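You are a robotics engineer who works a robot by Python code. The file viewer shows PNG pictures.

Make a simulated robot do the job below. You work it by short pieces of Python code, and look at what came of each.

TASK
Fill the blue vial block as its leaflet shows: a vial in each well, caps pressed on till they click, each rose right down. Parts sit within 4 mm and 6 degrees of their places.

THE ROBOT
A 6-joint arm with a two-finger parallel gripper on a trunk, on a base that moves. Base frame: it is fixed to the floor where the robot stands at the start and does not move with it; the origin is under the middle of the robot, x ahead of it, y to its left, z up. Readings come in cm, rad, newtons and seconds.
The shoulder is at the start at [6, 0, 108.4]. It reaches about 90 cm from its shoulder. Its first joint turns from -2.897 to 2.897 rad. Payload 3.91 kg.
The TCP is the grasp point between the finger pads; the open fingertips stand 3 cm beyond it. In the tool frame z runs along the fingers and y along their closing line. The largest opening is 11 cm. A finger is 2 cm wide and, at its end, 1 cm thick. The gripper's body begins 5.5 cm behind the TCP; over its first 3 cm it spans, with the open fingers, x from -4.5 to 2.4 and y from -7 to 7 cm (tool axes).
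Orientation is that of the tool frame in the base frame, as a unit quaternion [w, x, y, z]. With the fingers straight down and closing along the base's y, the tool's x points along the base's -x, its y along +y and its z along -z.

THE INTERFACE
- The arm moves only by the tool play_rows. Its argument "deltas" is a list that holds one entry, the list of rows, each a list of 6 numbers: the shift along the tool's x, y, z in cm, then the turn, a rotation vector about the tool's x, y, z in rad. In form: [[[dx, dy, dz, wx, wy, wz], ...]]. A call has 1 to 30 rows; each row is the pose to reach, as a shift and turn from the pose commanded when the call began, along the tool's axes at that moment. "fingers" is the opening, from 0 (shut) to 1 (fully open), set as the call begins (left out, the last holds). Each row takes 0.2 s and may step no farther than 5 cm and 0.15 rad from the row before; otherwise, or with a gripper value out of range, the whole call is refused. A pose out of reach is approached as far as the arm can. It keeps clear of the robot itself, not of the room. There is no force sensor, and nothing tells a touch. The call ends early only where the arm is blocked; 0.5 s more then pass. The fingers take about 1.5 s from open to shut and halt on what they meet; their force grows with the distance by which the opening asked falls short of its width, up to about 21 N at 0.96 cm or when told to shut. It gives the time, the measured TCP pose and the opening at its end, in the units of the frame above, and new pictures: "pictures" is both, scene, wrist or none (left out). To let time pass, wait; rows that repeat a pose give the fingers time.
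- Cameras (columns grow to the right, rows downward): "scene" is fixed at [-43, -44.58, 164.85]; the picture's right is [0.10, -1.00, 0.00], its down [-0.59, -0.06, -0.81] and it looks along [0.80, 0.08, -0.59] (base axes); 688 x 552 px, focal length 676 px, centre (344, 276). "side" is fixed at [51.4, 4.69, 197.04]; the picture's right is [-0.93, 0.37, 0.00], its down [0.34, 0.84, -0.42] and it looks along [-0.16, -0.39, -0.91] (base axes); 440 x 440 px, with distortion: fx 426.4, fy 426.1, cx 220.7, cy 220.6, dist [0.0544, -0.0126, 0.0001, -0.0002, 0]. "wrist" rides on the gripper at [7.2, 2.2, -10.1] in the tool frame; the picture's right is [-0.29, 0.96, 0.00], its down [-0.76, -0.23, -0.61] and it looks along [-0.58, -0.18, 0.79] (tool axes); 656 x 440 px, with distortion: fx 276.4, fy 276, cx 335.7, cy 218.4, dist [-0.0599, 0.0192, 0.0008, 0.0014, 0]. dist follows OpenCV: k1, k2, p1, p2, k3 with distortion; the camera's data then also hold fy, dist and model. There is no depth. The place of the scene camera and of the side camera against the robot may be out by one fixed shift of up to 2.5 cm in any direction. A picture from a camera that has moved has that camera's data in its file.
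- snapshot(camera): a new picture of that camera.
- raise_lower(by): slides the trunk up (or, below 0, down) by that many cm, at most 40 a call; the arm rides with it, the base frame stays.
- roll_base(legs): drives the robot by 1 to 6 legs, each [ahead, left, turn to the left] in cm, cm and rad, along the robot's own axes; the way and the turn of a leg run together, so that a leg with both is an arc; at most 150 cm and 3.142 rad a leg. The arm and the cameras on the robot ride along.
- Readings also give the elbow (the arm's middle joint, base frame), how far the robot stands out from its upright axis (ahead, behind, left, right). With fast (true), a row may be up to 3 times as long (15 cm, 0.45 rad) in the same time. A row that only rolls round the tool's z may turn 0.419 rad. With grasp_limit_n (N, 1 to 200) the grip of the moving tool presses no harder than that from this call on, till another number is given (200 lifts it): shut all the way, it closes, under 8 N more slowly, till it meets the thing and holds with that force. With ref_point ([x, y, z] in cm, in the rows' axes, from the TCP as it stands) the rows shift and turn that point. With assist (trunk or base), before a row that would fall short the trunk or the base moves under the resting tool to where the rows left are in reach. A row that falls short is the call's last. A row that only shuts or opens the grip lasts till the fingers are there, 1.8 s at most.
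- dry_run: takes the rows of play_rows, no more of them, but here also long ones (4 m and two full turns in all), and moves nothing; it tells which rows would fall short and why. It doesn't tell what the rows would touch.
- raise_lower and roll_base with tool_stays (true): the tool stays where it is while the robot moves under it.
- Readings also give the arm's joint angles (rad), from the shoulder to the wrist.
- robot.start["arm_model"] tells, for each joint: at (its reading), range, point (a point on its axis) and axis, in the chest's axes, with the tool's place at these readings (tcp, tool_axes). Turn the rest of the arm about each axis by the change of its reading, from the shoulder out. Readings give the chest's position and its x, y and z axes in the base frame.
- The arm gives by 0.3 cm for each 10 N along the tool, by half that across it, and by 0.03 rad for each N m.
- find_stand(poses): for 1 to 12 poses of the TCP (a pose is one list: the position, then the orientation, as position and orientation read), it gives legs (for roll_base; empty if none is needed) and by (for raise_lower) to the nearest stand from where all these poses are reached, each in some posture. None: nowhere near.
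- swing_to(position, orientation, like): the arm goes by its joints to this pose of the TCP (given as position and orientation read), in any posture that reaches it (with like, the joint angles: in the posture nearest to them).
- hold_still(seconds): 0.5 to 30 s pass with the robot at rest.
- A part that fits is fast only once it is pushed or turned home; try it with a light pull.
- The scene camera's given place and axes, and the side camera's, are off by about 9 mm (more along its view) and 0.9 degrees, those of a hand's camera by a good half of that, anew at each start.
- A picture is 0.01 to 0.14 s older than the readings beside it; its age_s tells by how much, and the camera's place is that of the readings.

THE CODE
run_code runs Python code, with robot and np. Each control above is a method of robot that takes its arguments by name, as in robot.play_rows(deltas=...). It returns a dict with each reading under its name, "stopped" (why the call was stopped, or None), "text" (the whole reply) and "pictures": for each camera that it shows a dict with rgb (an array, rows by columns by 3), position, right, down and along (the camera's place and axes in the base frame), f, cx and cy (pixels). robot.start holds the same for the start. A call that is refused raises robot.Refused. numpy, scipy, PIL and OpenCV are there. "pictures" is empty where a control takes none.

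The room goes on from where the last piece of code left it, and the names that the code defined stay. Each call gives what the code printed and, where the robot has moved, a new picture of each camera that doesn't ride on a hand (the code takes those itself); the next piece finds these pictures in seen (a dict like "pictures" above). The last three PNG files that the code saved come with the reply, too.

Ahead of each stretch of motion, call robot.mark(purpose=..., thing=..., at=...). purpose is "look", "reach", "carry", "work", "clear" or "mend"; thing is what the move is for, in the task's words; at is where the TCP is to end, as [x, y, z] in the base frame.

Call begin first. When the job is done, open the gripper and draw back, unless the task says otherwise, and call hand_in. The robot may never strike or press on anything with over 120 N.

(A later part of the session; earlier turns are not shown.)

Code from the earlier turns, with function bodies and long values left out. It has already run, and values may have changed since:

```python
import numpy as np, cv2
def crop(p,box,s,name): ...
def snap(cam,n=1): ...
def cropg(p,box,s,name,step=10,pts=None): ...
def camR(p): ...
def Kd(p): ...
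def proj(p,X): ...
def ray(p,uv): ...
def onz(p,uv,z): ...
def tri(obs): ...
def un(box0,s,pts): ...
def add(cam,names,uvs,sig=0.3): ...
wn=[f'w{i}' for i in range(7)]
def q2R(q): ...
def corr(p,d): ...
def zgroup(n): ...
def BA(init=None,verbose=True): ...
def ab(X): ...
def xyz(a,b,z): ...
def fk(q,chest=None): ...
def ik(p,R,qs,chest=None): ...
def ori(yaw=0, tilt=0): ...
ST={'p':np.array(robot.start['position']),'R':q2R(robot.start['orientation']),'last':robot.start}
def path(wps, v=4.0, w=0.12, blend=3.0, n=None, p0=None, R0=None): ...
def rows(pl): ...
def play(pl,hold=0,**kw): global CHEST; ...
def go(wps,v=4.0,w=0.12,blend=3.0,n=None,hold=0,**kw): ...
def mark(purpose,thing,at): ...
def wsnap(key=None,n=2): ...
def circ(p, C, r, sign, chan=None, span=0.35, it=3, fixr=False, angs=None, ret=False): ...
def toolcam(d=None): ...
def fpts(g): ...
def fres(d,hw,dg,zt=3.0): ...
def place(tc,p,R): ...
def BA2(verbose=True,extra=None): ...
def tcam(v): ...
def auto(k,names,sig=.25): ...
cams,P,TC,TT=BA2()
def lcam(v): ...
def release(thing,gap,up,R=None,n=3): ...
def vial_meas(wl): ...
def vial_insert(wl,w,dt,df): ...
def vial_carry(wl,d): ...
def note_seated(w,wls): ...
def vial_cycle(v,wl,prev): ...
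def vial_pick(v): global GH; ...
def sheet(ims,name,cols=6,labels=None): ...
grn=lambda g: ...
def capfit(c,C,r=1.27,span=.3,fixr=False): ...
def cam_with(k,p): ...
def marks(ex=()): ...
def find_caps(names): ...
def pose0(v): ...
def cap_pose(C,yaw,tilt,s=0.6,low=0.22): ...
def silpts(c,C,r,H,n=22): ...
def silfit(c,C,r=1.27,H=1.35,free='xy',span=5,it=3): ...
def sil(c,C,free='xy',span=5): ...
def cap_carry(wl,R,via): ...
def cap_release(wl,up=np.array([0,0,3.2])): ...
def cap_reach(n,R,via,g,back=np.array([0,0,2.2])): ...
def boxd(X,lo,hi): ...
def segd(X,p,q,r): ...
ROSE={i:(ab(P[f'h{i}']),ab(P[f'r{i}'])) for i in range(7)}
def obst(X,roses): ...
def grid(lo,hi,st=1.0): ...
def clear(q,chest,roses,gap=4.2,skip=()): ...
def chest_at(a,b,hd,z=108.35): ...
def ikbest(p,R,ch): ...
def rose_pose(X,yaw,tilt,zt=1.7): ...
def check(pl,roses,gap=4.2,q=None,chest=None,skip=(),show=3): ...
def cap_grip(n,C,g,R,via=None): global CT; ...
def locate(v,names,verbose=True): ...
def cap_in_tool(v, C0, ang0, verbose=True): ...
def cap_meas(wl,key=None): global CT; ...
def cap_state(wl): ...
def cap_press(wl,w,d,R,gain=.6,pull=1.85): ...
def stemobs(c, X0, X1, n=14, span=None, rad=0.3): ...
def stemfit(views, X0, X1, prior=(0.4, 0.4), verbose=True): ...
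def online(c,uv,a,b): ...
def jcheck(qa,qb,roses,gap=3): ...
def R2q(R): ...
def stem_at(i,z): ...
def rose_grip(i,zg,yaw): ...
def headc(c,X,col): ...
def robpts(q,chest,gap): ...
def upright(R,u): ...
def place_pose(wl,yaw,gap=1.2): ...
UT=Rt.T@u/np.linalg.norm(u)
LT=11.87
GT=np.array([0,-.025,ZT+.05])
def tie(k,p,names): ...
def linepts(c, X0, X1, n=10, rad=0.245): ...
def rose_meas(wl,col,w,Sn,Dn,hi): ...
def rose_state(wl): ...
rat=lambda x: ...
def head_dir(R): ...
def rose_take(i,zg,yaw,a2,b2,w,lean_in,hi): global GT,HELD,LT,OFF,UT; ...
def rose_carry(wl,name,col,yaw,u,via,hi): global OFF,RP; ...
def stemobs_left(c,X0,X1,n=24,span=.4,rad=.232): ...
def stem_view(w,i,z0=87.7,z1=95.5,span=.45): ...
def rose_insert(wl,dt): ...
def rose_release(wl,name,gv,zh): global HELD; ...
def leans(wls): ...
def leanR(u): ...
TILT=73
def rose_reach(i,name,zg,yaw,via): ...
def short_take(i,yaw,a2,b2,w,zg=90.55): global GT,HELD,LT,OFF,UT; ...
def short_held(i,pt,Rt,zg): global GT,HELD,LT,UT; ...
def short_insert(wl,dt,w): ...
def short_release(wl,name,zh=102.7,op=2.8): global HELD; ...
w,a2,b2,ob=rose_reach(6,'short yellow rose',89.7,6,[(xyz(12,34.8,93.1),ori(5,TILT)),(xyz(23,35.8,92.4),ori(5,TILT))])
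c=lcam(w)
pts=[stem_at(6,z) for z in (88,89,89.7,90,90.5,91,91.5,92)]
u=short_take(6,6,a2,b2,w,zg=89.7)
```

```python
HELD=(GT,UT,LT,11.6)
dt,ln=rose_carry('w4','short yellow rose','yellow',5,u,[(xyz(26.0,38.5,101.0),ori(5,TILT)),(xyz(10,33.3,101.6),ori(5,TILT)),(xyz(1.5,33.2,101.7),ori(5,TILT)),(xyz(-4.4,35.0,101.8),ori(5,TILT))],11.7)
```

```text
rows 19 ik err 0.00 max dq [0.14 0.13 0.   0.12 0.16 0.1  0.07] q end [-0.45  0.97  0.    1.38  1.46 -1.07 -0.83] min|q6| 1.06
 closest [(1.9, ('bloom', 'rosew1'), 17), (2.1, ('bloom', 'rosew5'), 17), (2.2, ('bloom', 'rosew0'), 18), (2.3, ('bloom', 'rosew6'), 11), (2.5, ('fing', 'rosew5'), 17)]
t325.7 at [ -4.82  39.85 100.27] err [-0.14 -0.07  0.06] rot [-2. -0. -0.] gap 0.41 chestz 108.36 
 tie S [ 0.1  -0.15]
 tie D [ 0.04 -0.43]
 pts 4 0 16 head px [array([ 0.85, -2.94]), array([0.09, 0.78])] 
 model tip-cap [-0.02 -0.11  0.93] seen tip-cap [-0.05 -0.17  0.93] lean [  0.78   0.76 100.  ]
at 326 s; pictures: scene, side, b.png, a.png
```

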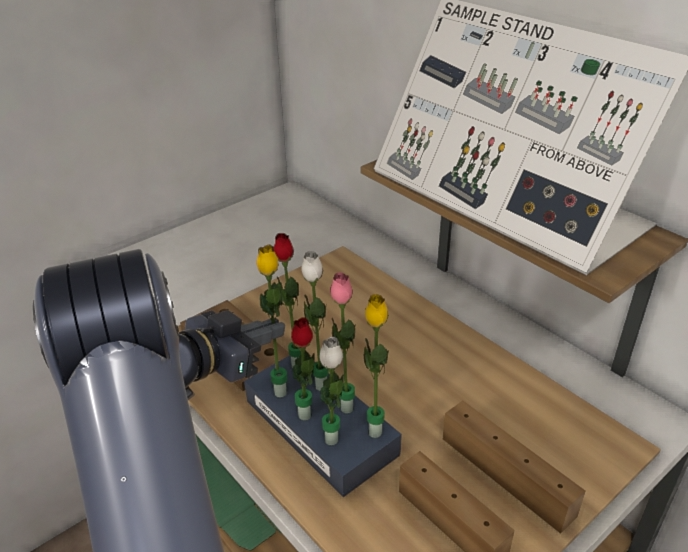

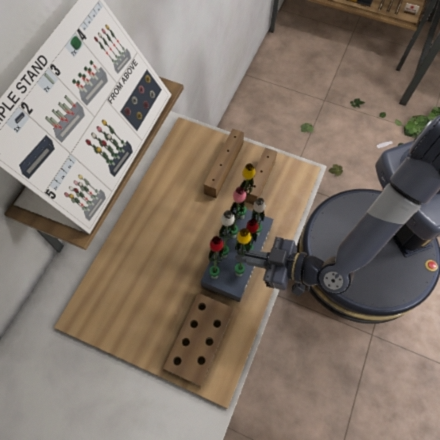

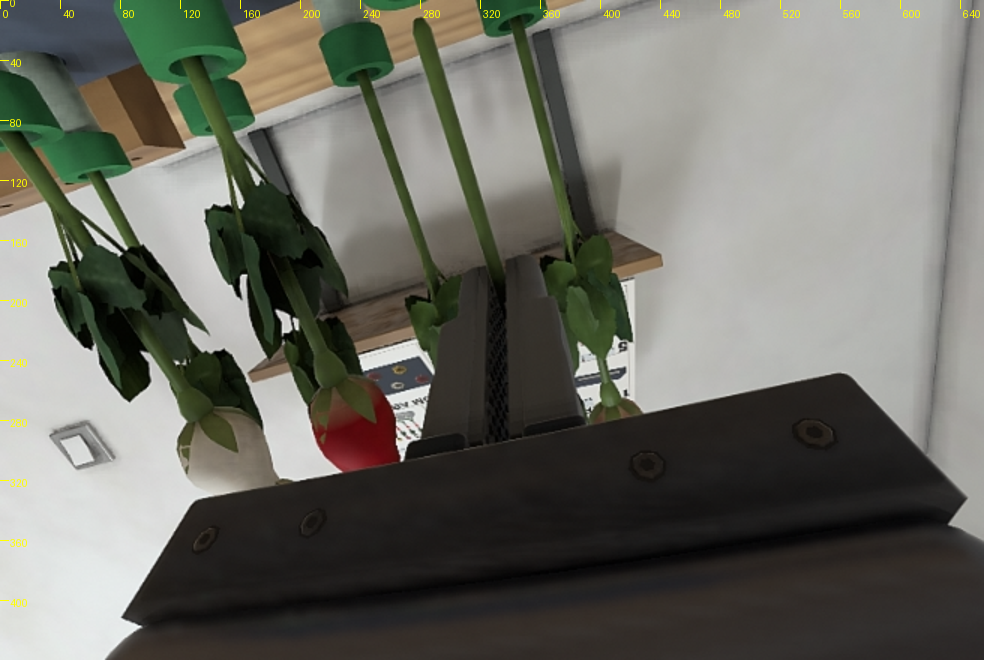

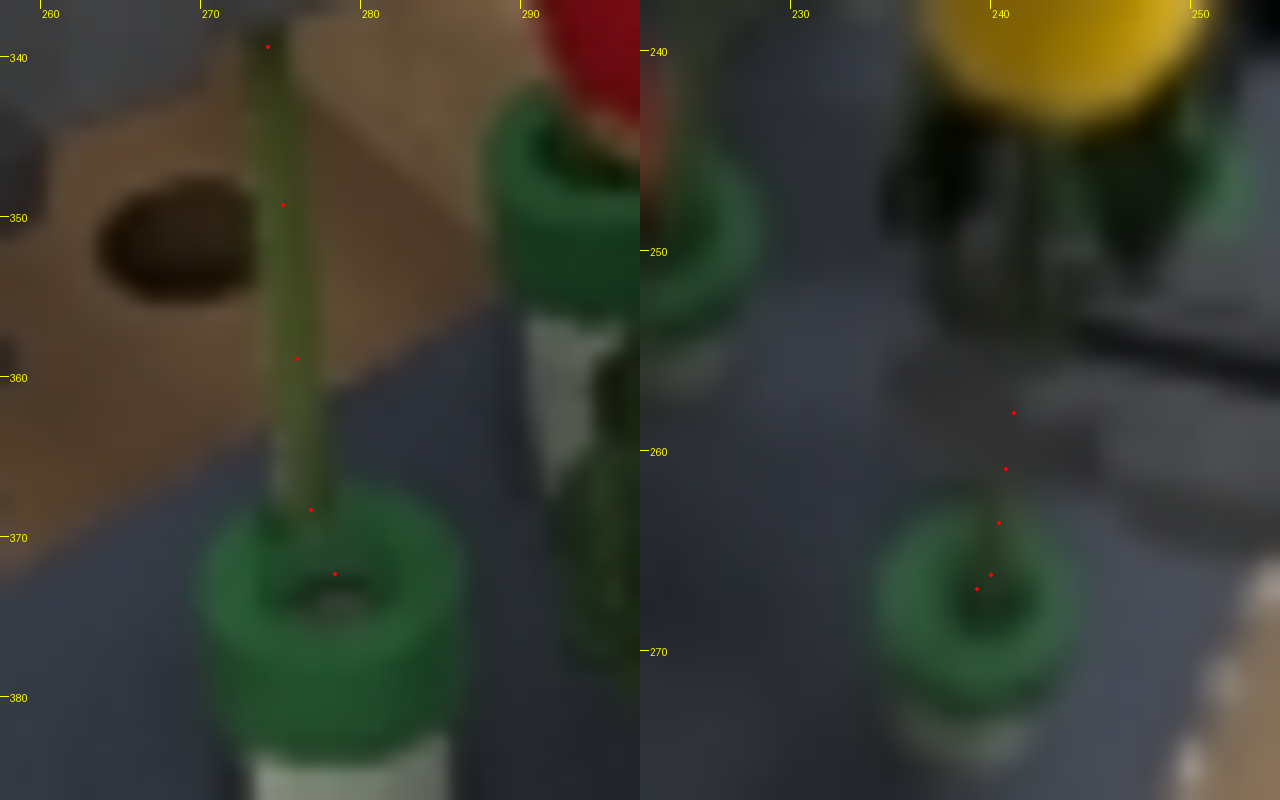

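```python
d2=dt.copy(); d2[:2]*=.75
gv=short_insert('w4',d2,None); print(gv)
```

```text
deepest -6.858521487482808
t327.1 at [-4.6  40.03 98.16] err [0.04 0.01 0.08] rot [-2. -2. -1.] gap 0.41 chestz 108.36 
  tip-cap [ 0.08  0.06 -1.16] give [ 0.03 -0.03 -0.03]
t328.7 at [-4.55 39.99 92.41] err [ 0.09 -0.03 -0.01] rot [-2. -2. -1.] gap 0.41 chestz 108.36 
  tip-cap [ 0.04  0.09 -6.83] give [-0.01  0.   -0.04]
 cap in tool [ 1.34 -0.    1.95] angle 75.6 inl 55 68
 fingertip over cap 0.12 foot under cap top -6.94
-0.03506601419912102
at 329 s; pictures: scene, side, c.png
```

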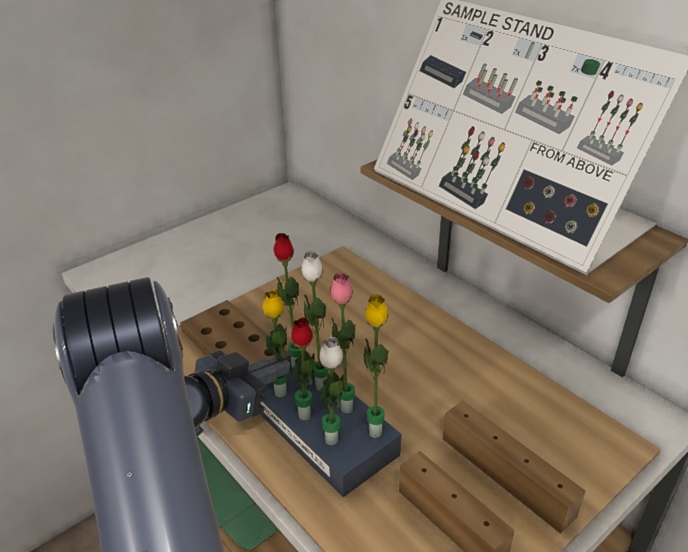

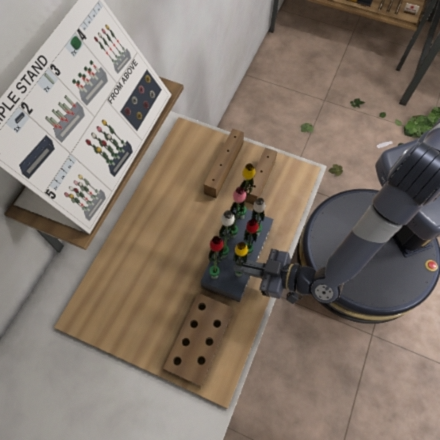

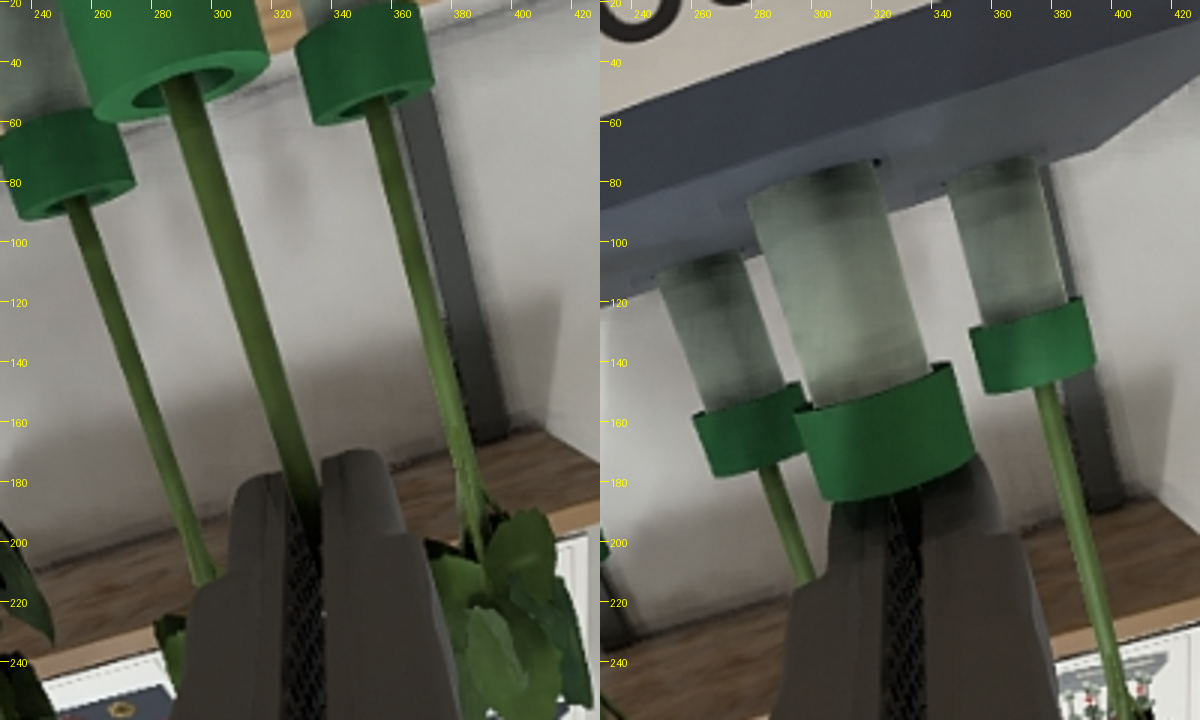

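```python
HELD=None; h=head_dir(ST['R']); R=ST['R']; t1=ST['p']-5.2*h+[0,0,.6]; t2=ST['p']-15*h+[0,0,5.0]
ROSE['w4']=(ab(P['cs4']),np.r_[ab(P['cs4'])[:2],102.7])
pl=[(ST['p'],R)]*2+path([(ST['p']-1.2*h+[0,0,.12],R)],n=1)
pl+=path([(t1,R),(t2,R)],v=2.6,blend=2.5,p0=pl[-1][0],R0=R)
print([np.round(ab(p),1) for p,_ in pl])
q,cl,e=check(pl[4:],ROSE,2.8,show=4)
tx=robot.dry_run(deltas=[rows(pl)])['text']; print(tx); assert 'every row' in tx and cl>1
mark('clear','short yellow rose',t2)
play(pl,fingers=2.8/11)
w=wsnap('fin',3); locate(w,marks())
cropg(w,(0,0,656,440),1.5,'c.png',40)
cs,cd=leans(wn)
X=np.r_[P['w4'][:2],102.7]
print(ab(tri([(c_,headc(c_,X,'yellow')) for c_ in (cs,cd)])[0]))
```

```text
[array([-4.6, 40. , 92.4]), array([-4.6, 40. , 92.4]), array([-4.5, 38.8, 92.5]), array([-4.5, 38.1, 92.6]), array([-4.3, 36. , 92.9]), array([-4.1, 33.9, 93.5]), array([-3.9, 31.8, 94.4]), array([-3.7, 29.7, 95.3]), array([-3.6, 27.7, 96.3]), array([-3.4, 25.8, 97.1]), array([-3.3, 25.1, 97.4])]
 rows 7 ik err 0.00 max dq [0.04 0.03 0.   0.03 0.04 0.03 0.01] q end [-0.74  0.96  0.    1.54  1.62 -1.27 -0.67] min|q6| 1.13
 closest [(2.4, ('fing', 'rosew4'), 0), (3.0, ('fing', 'rosew5'), 0), (4.2, ('fing', 'caps'), 0), (5.8, ('fing', 'block'), 0)]
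every row is in reach
t332.0 at [-3.36 25.01 97.47] err [-0.02 -0.07  0.05] rot [-1. -3.  0.] gap 2.79 chestz 108.36 
marks ['cs0', 'cs1', 'cs4', 'cs5'] chi 0.47 true-cmd [-0.03 -0.04 -0.04] [-1.8 -2.9 -1.1]
[ -4.63  41.65 102.69]
at 332 s; pictures: scene, side, c.png, a.png, b.png
```

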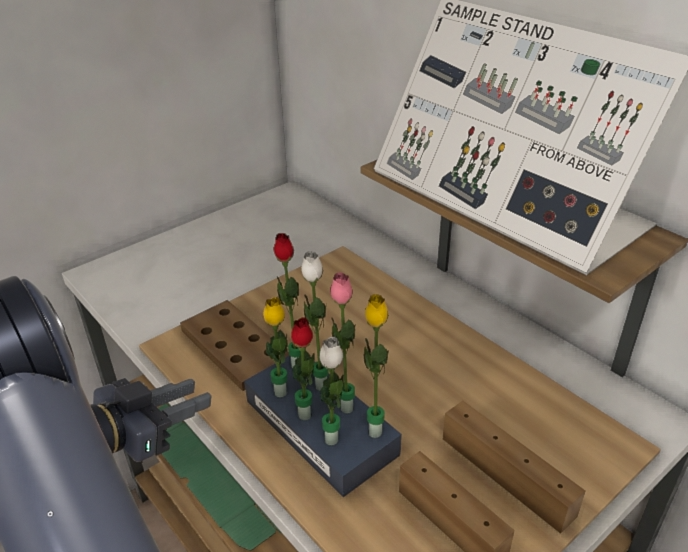

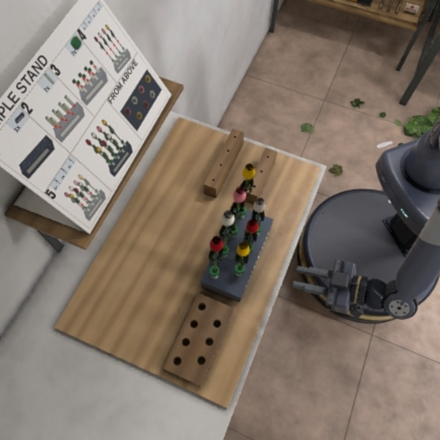

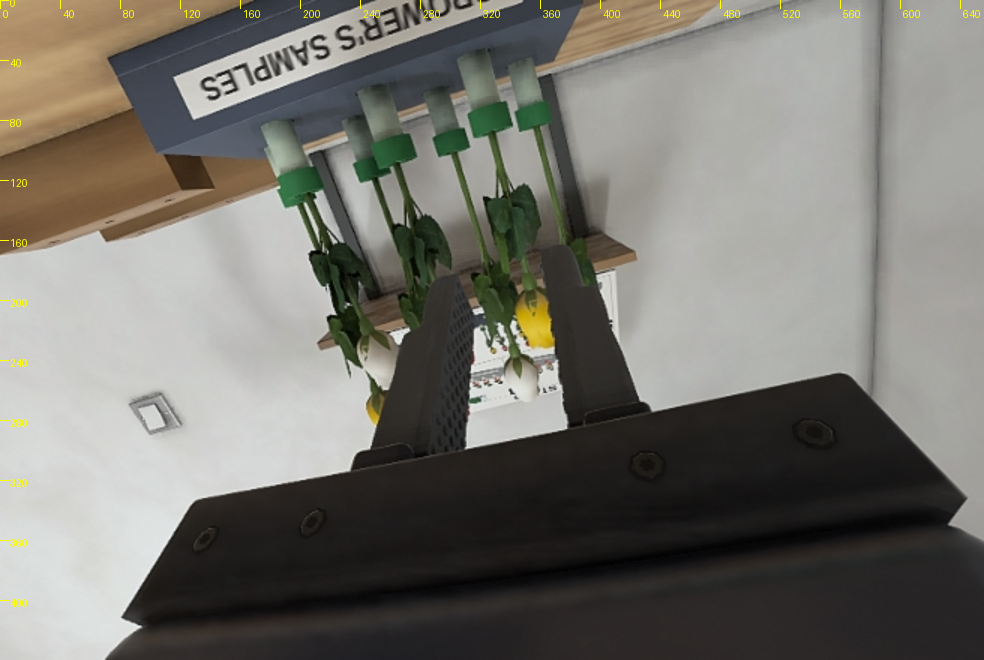

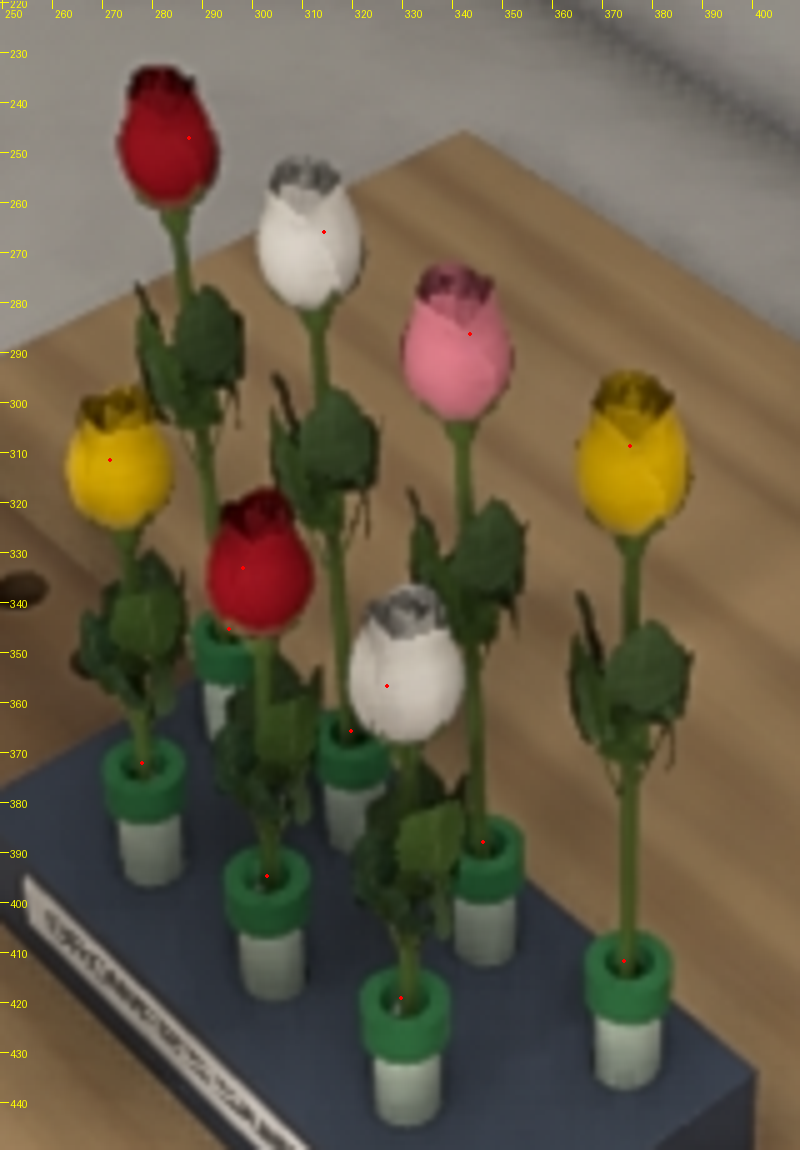

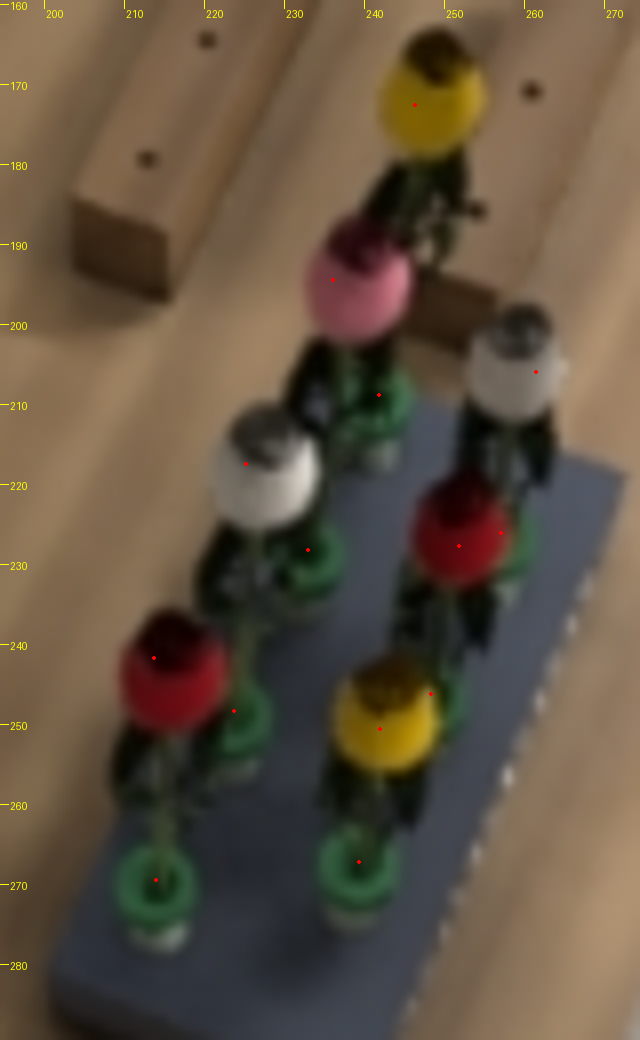

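```python
from PIL import Image
S0=snap('scene',6)
robot.hold_still(seconds=5)
cs,cd=leans(wn)
S1=snap('scene',8); D1=snap('side',8)
d=np.abs(S1['rgb'].astype(float)-S0['rgb'].astype(float)).max(2); print('changed px near roses',(d[220:460,250:410]>25).sum())
for wl,col,zh in (('w0','red',109.8),('w2','pink',109.8),('w3','yellow',109.8),('w4','yellow',102.7),('w5','red',102.7)):
    X=np.r_[P[wl][:2],zh]; H=tri([(c_,headc(c_,X,col)) for c_ in (cs,cd)])[0]; dd=ab(H)-ab(P[wl])
    print(wl,col,np.round(ab(H),2),'lean deg %.1f'%np.degrees(np.arctan2(np.hypot(*dd[:2]),H[2]-82.8)))
for wl,s,d_ in (('w1',(311.7,266),(227.5,217.8)),('w6',(330.8,352.2),(259.2,204.8))):
    H=tri([(cs,s),(cd,d_)])[0]; dd=ab(H)-ab(P[wl]); print(wl,'white',np.round(ab(H),2),'lean deg %.1f'%np.degrees(np.arctan2(np.hypot(*dd[:2]),H[2]-82.8)))
Image.fromarray(np.uint8(S1['rgb'][0:290,360:688])).resize((1312,1160),Image.LANCZOS).save('a.png')
st=robot.start['pictures']
Image.fromarray(np.hstack([np.uint8(st['scene']['rgb']),np.uint8(S1['rgb'])])).save('b.png')
Image.fromarray(np.hstack([np.uint8(st['side']['rgb']),np.uint8(D1['rgb'])])).resize((1320,660),Image.LANCZOS).save('c.png')
```

```text
changed px near roses 0
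w0 red [ -8.43  46.83 109.81] lean deg 1.7
w2 pink [  4.89  46.7  109.88] lean deg 1.7
w3 yellow [ 11.48  47.12 109.7 ] lean deg 1.0
w4 yellow [ -4.63  41.65 102.68] lean deg 0.7
w5 red [  1.86  41.88 102.83] lean deg 1.0
w1 white [ -1.57  46.99 110.03] lean deg 1.1
w6 white [  7.91  42.34 103.04] lean deg 1.9
at 337 s; pictures: scene, side, a.png, b.png, c.png
```

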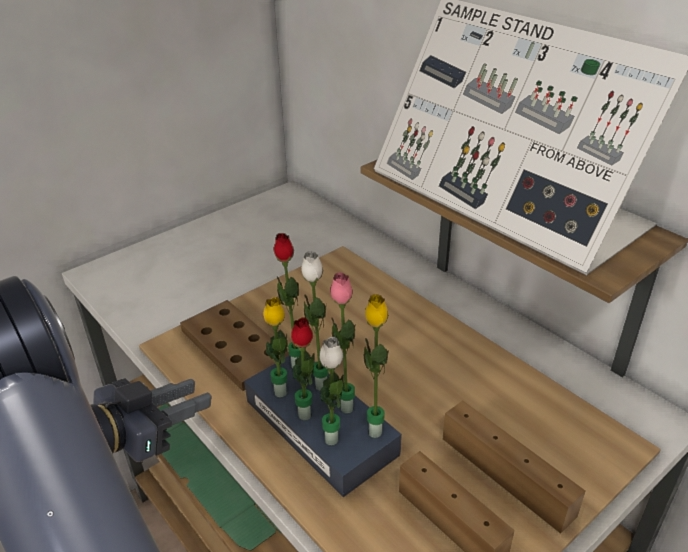

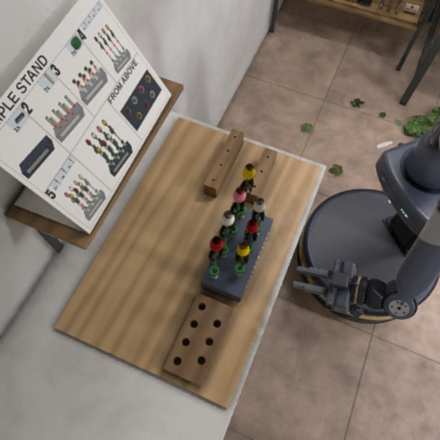

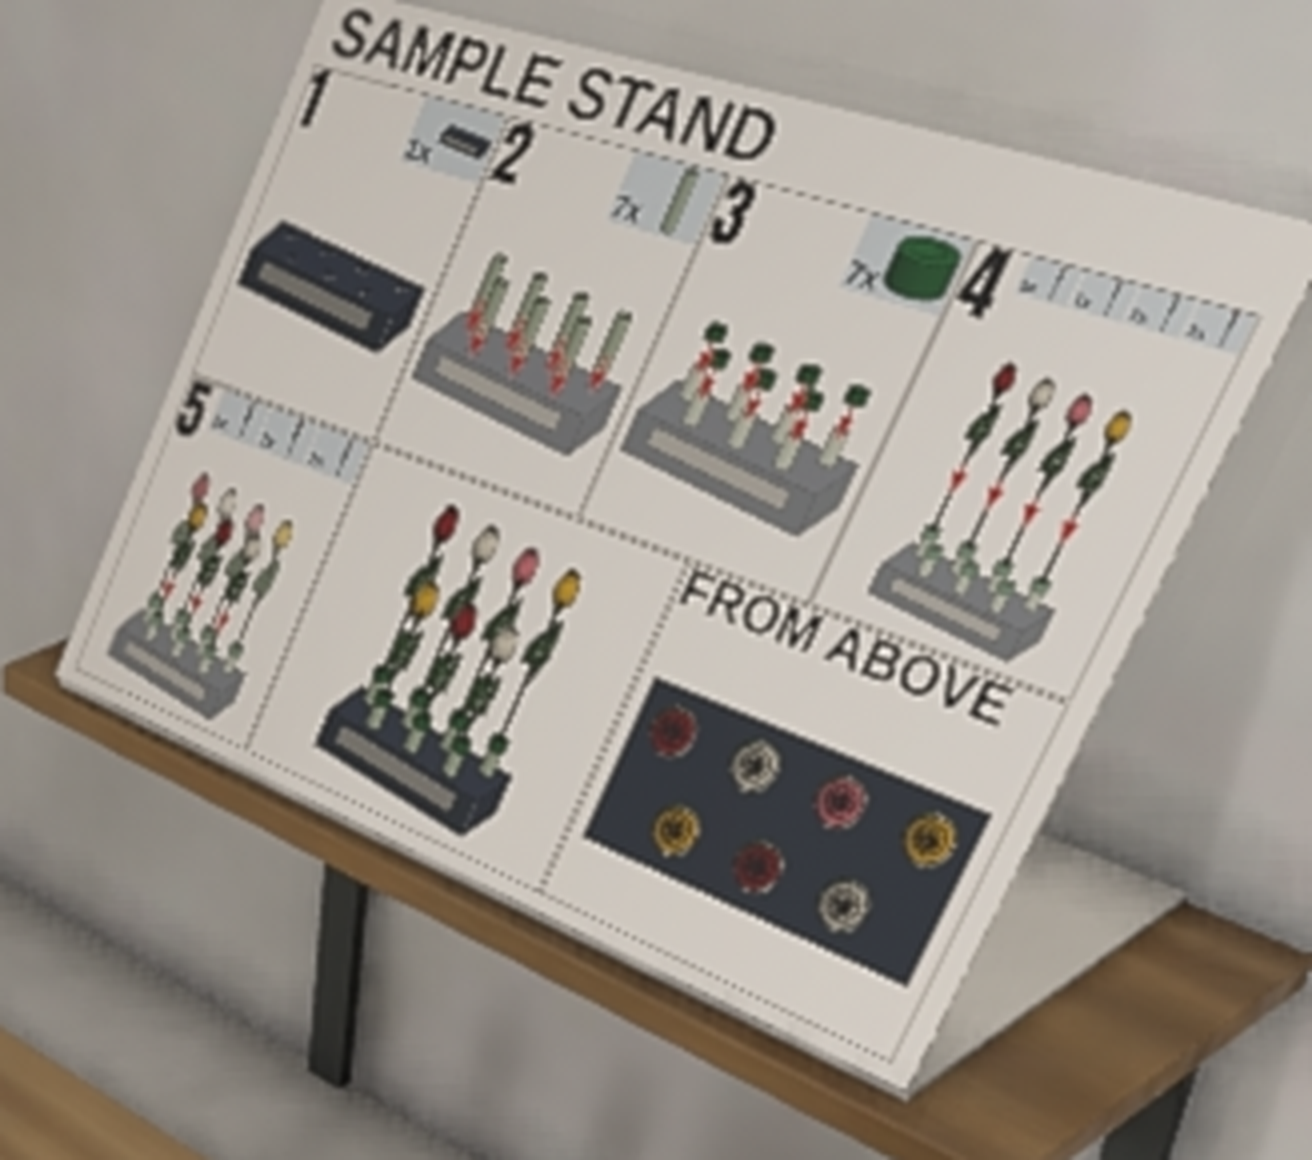

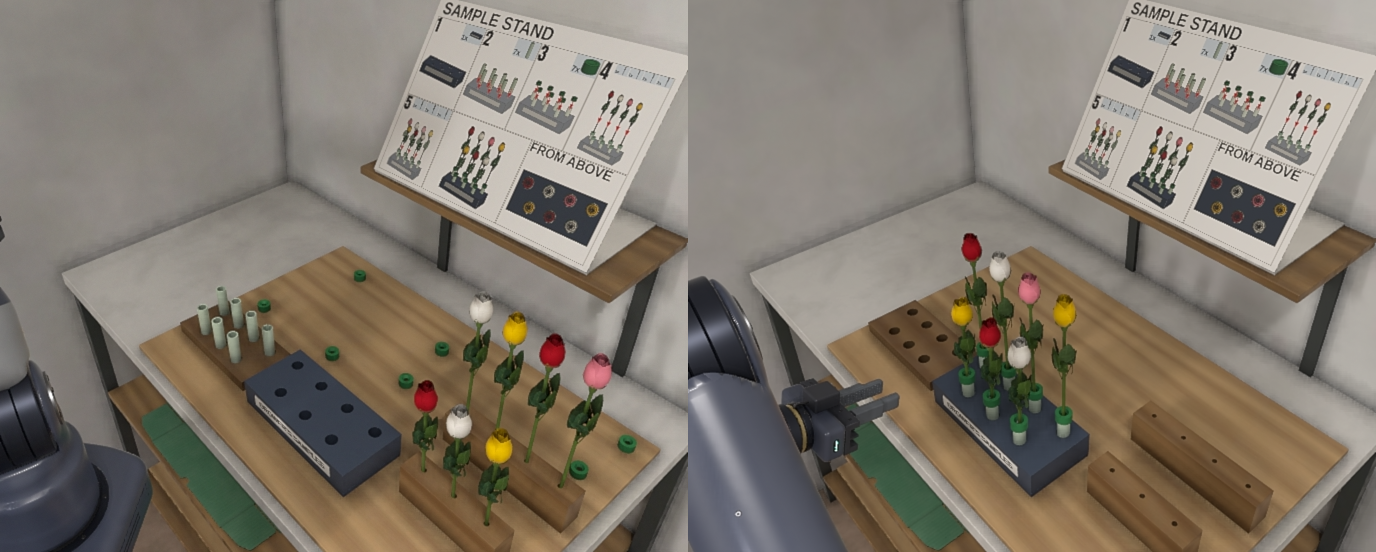

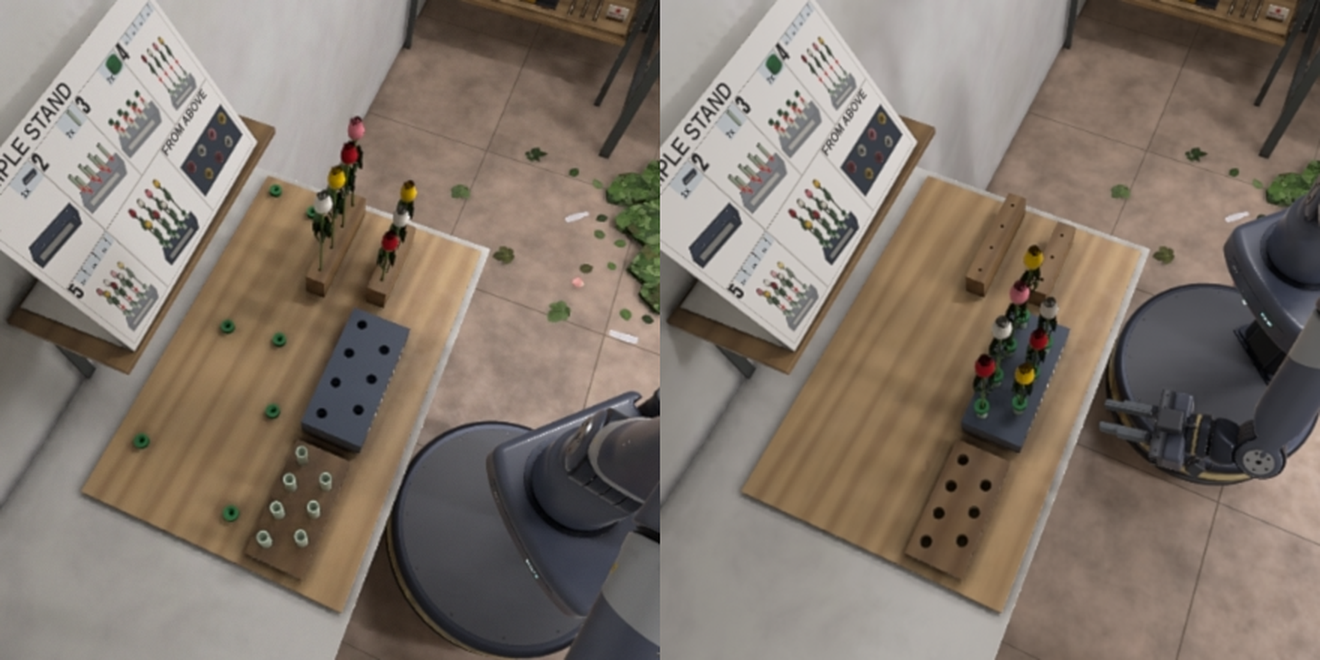

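Request:
hand_in()

```text
Handed in.
```

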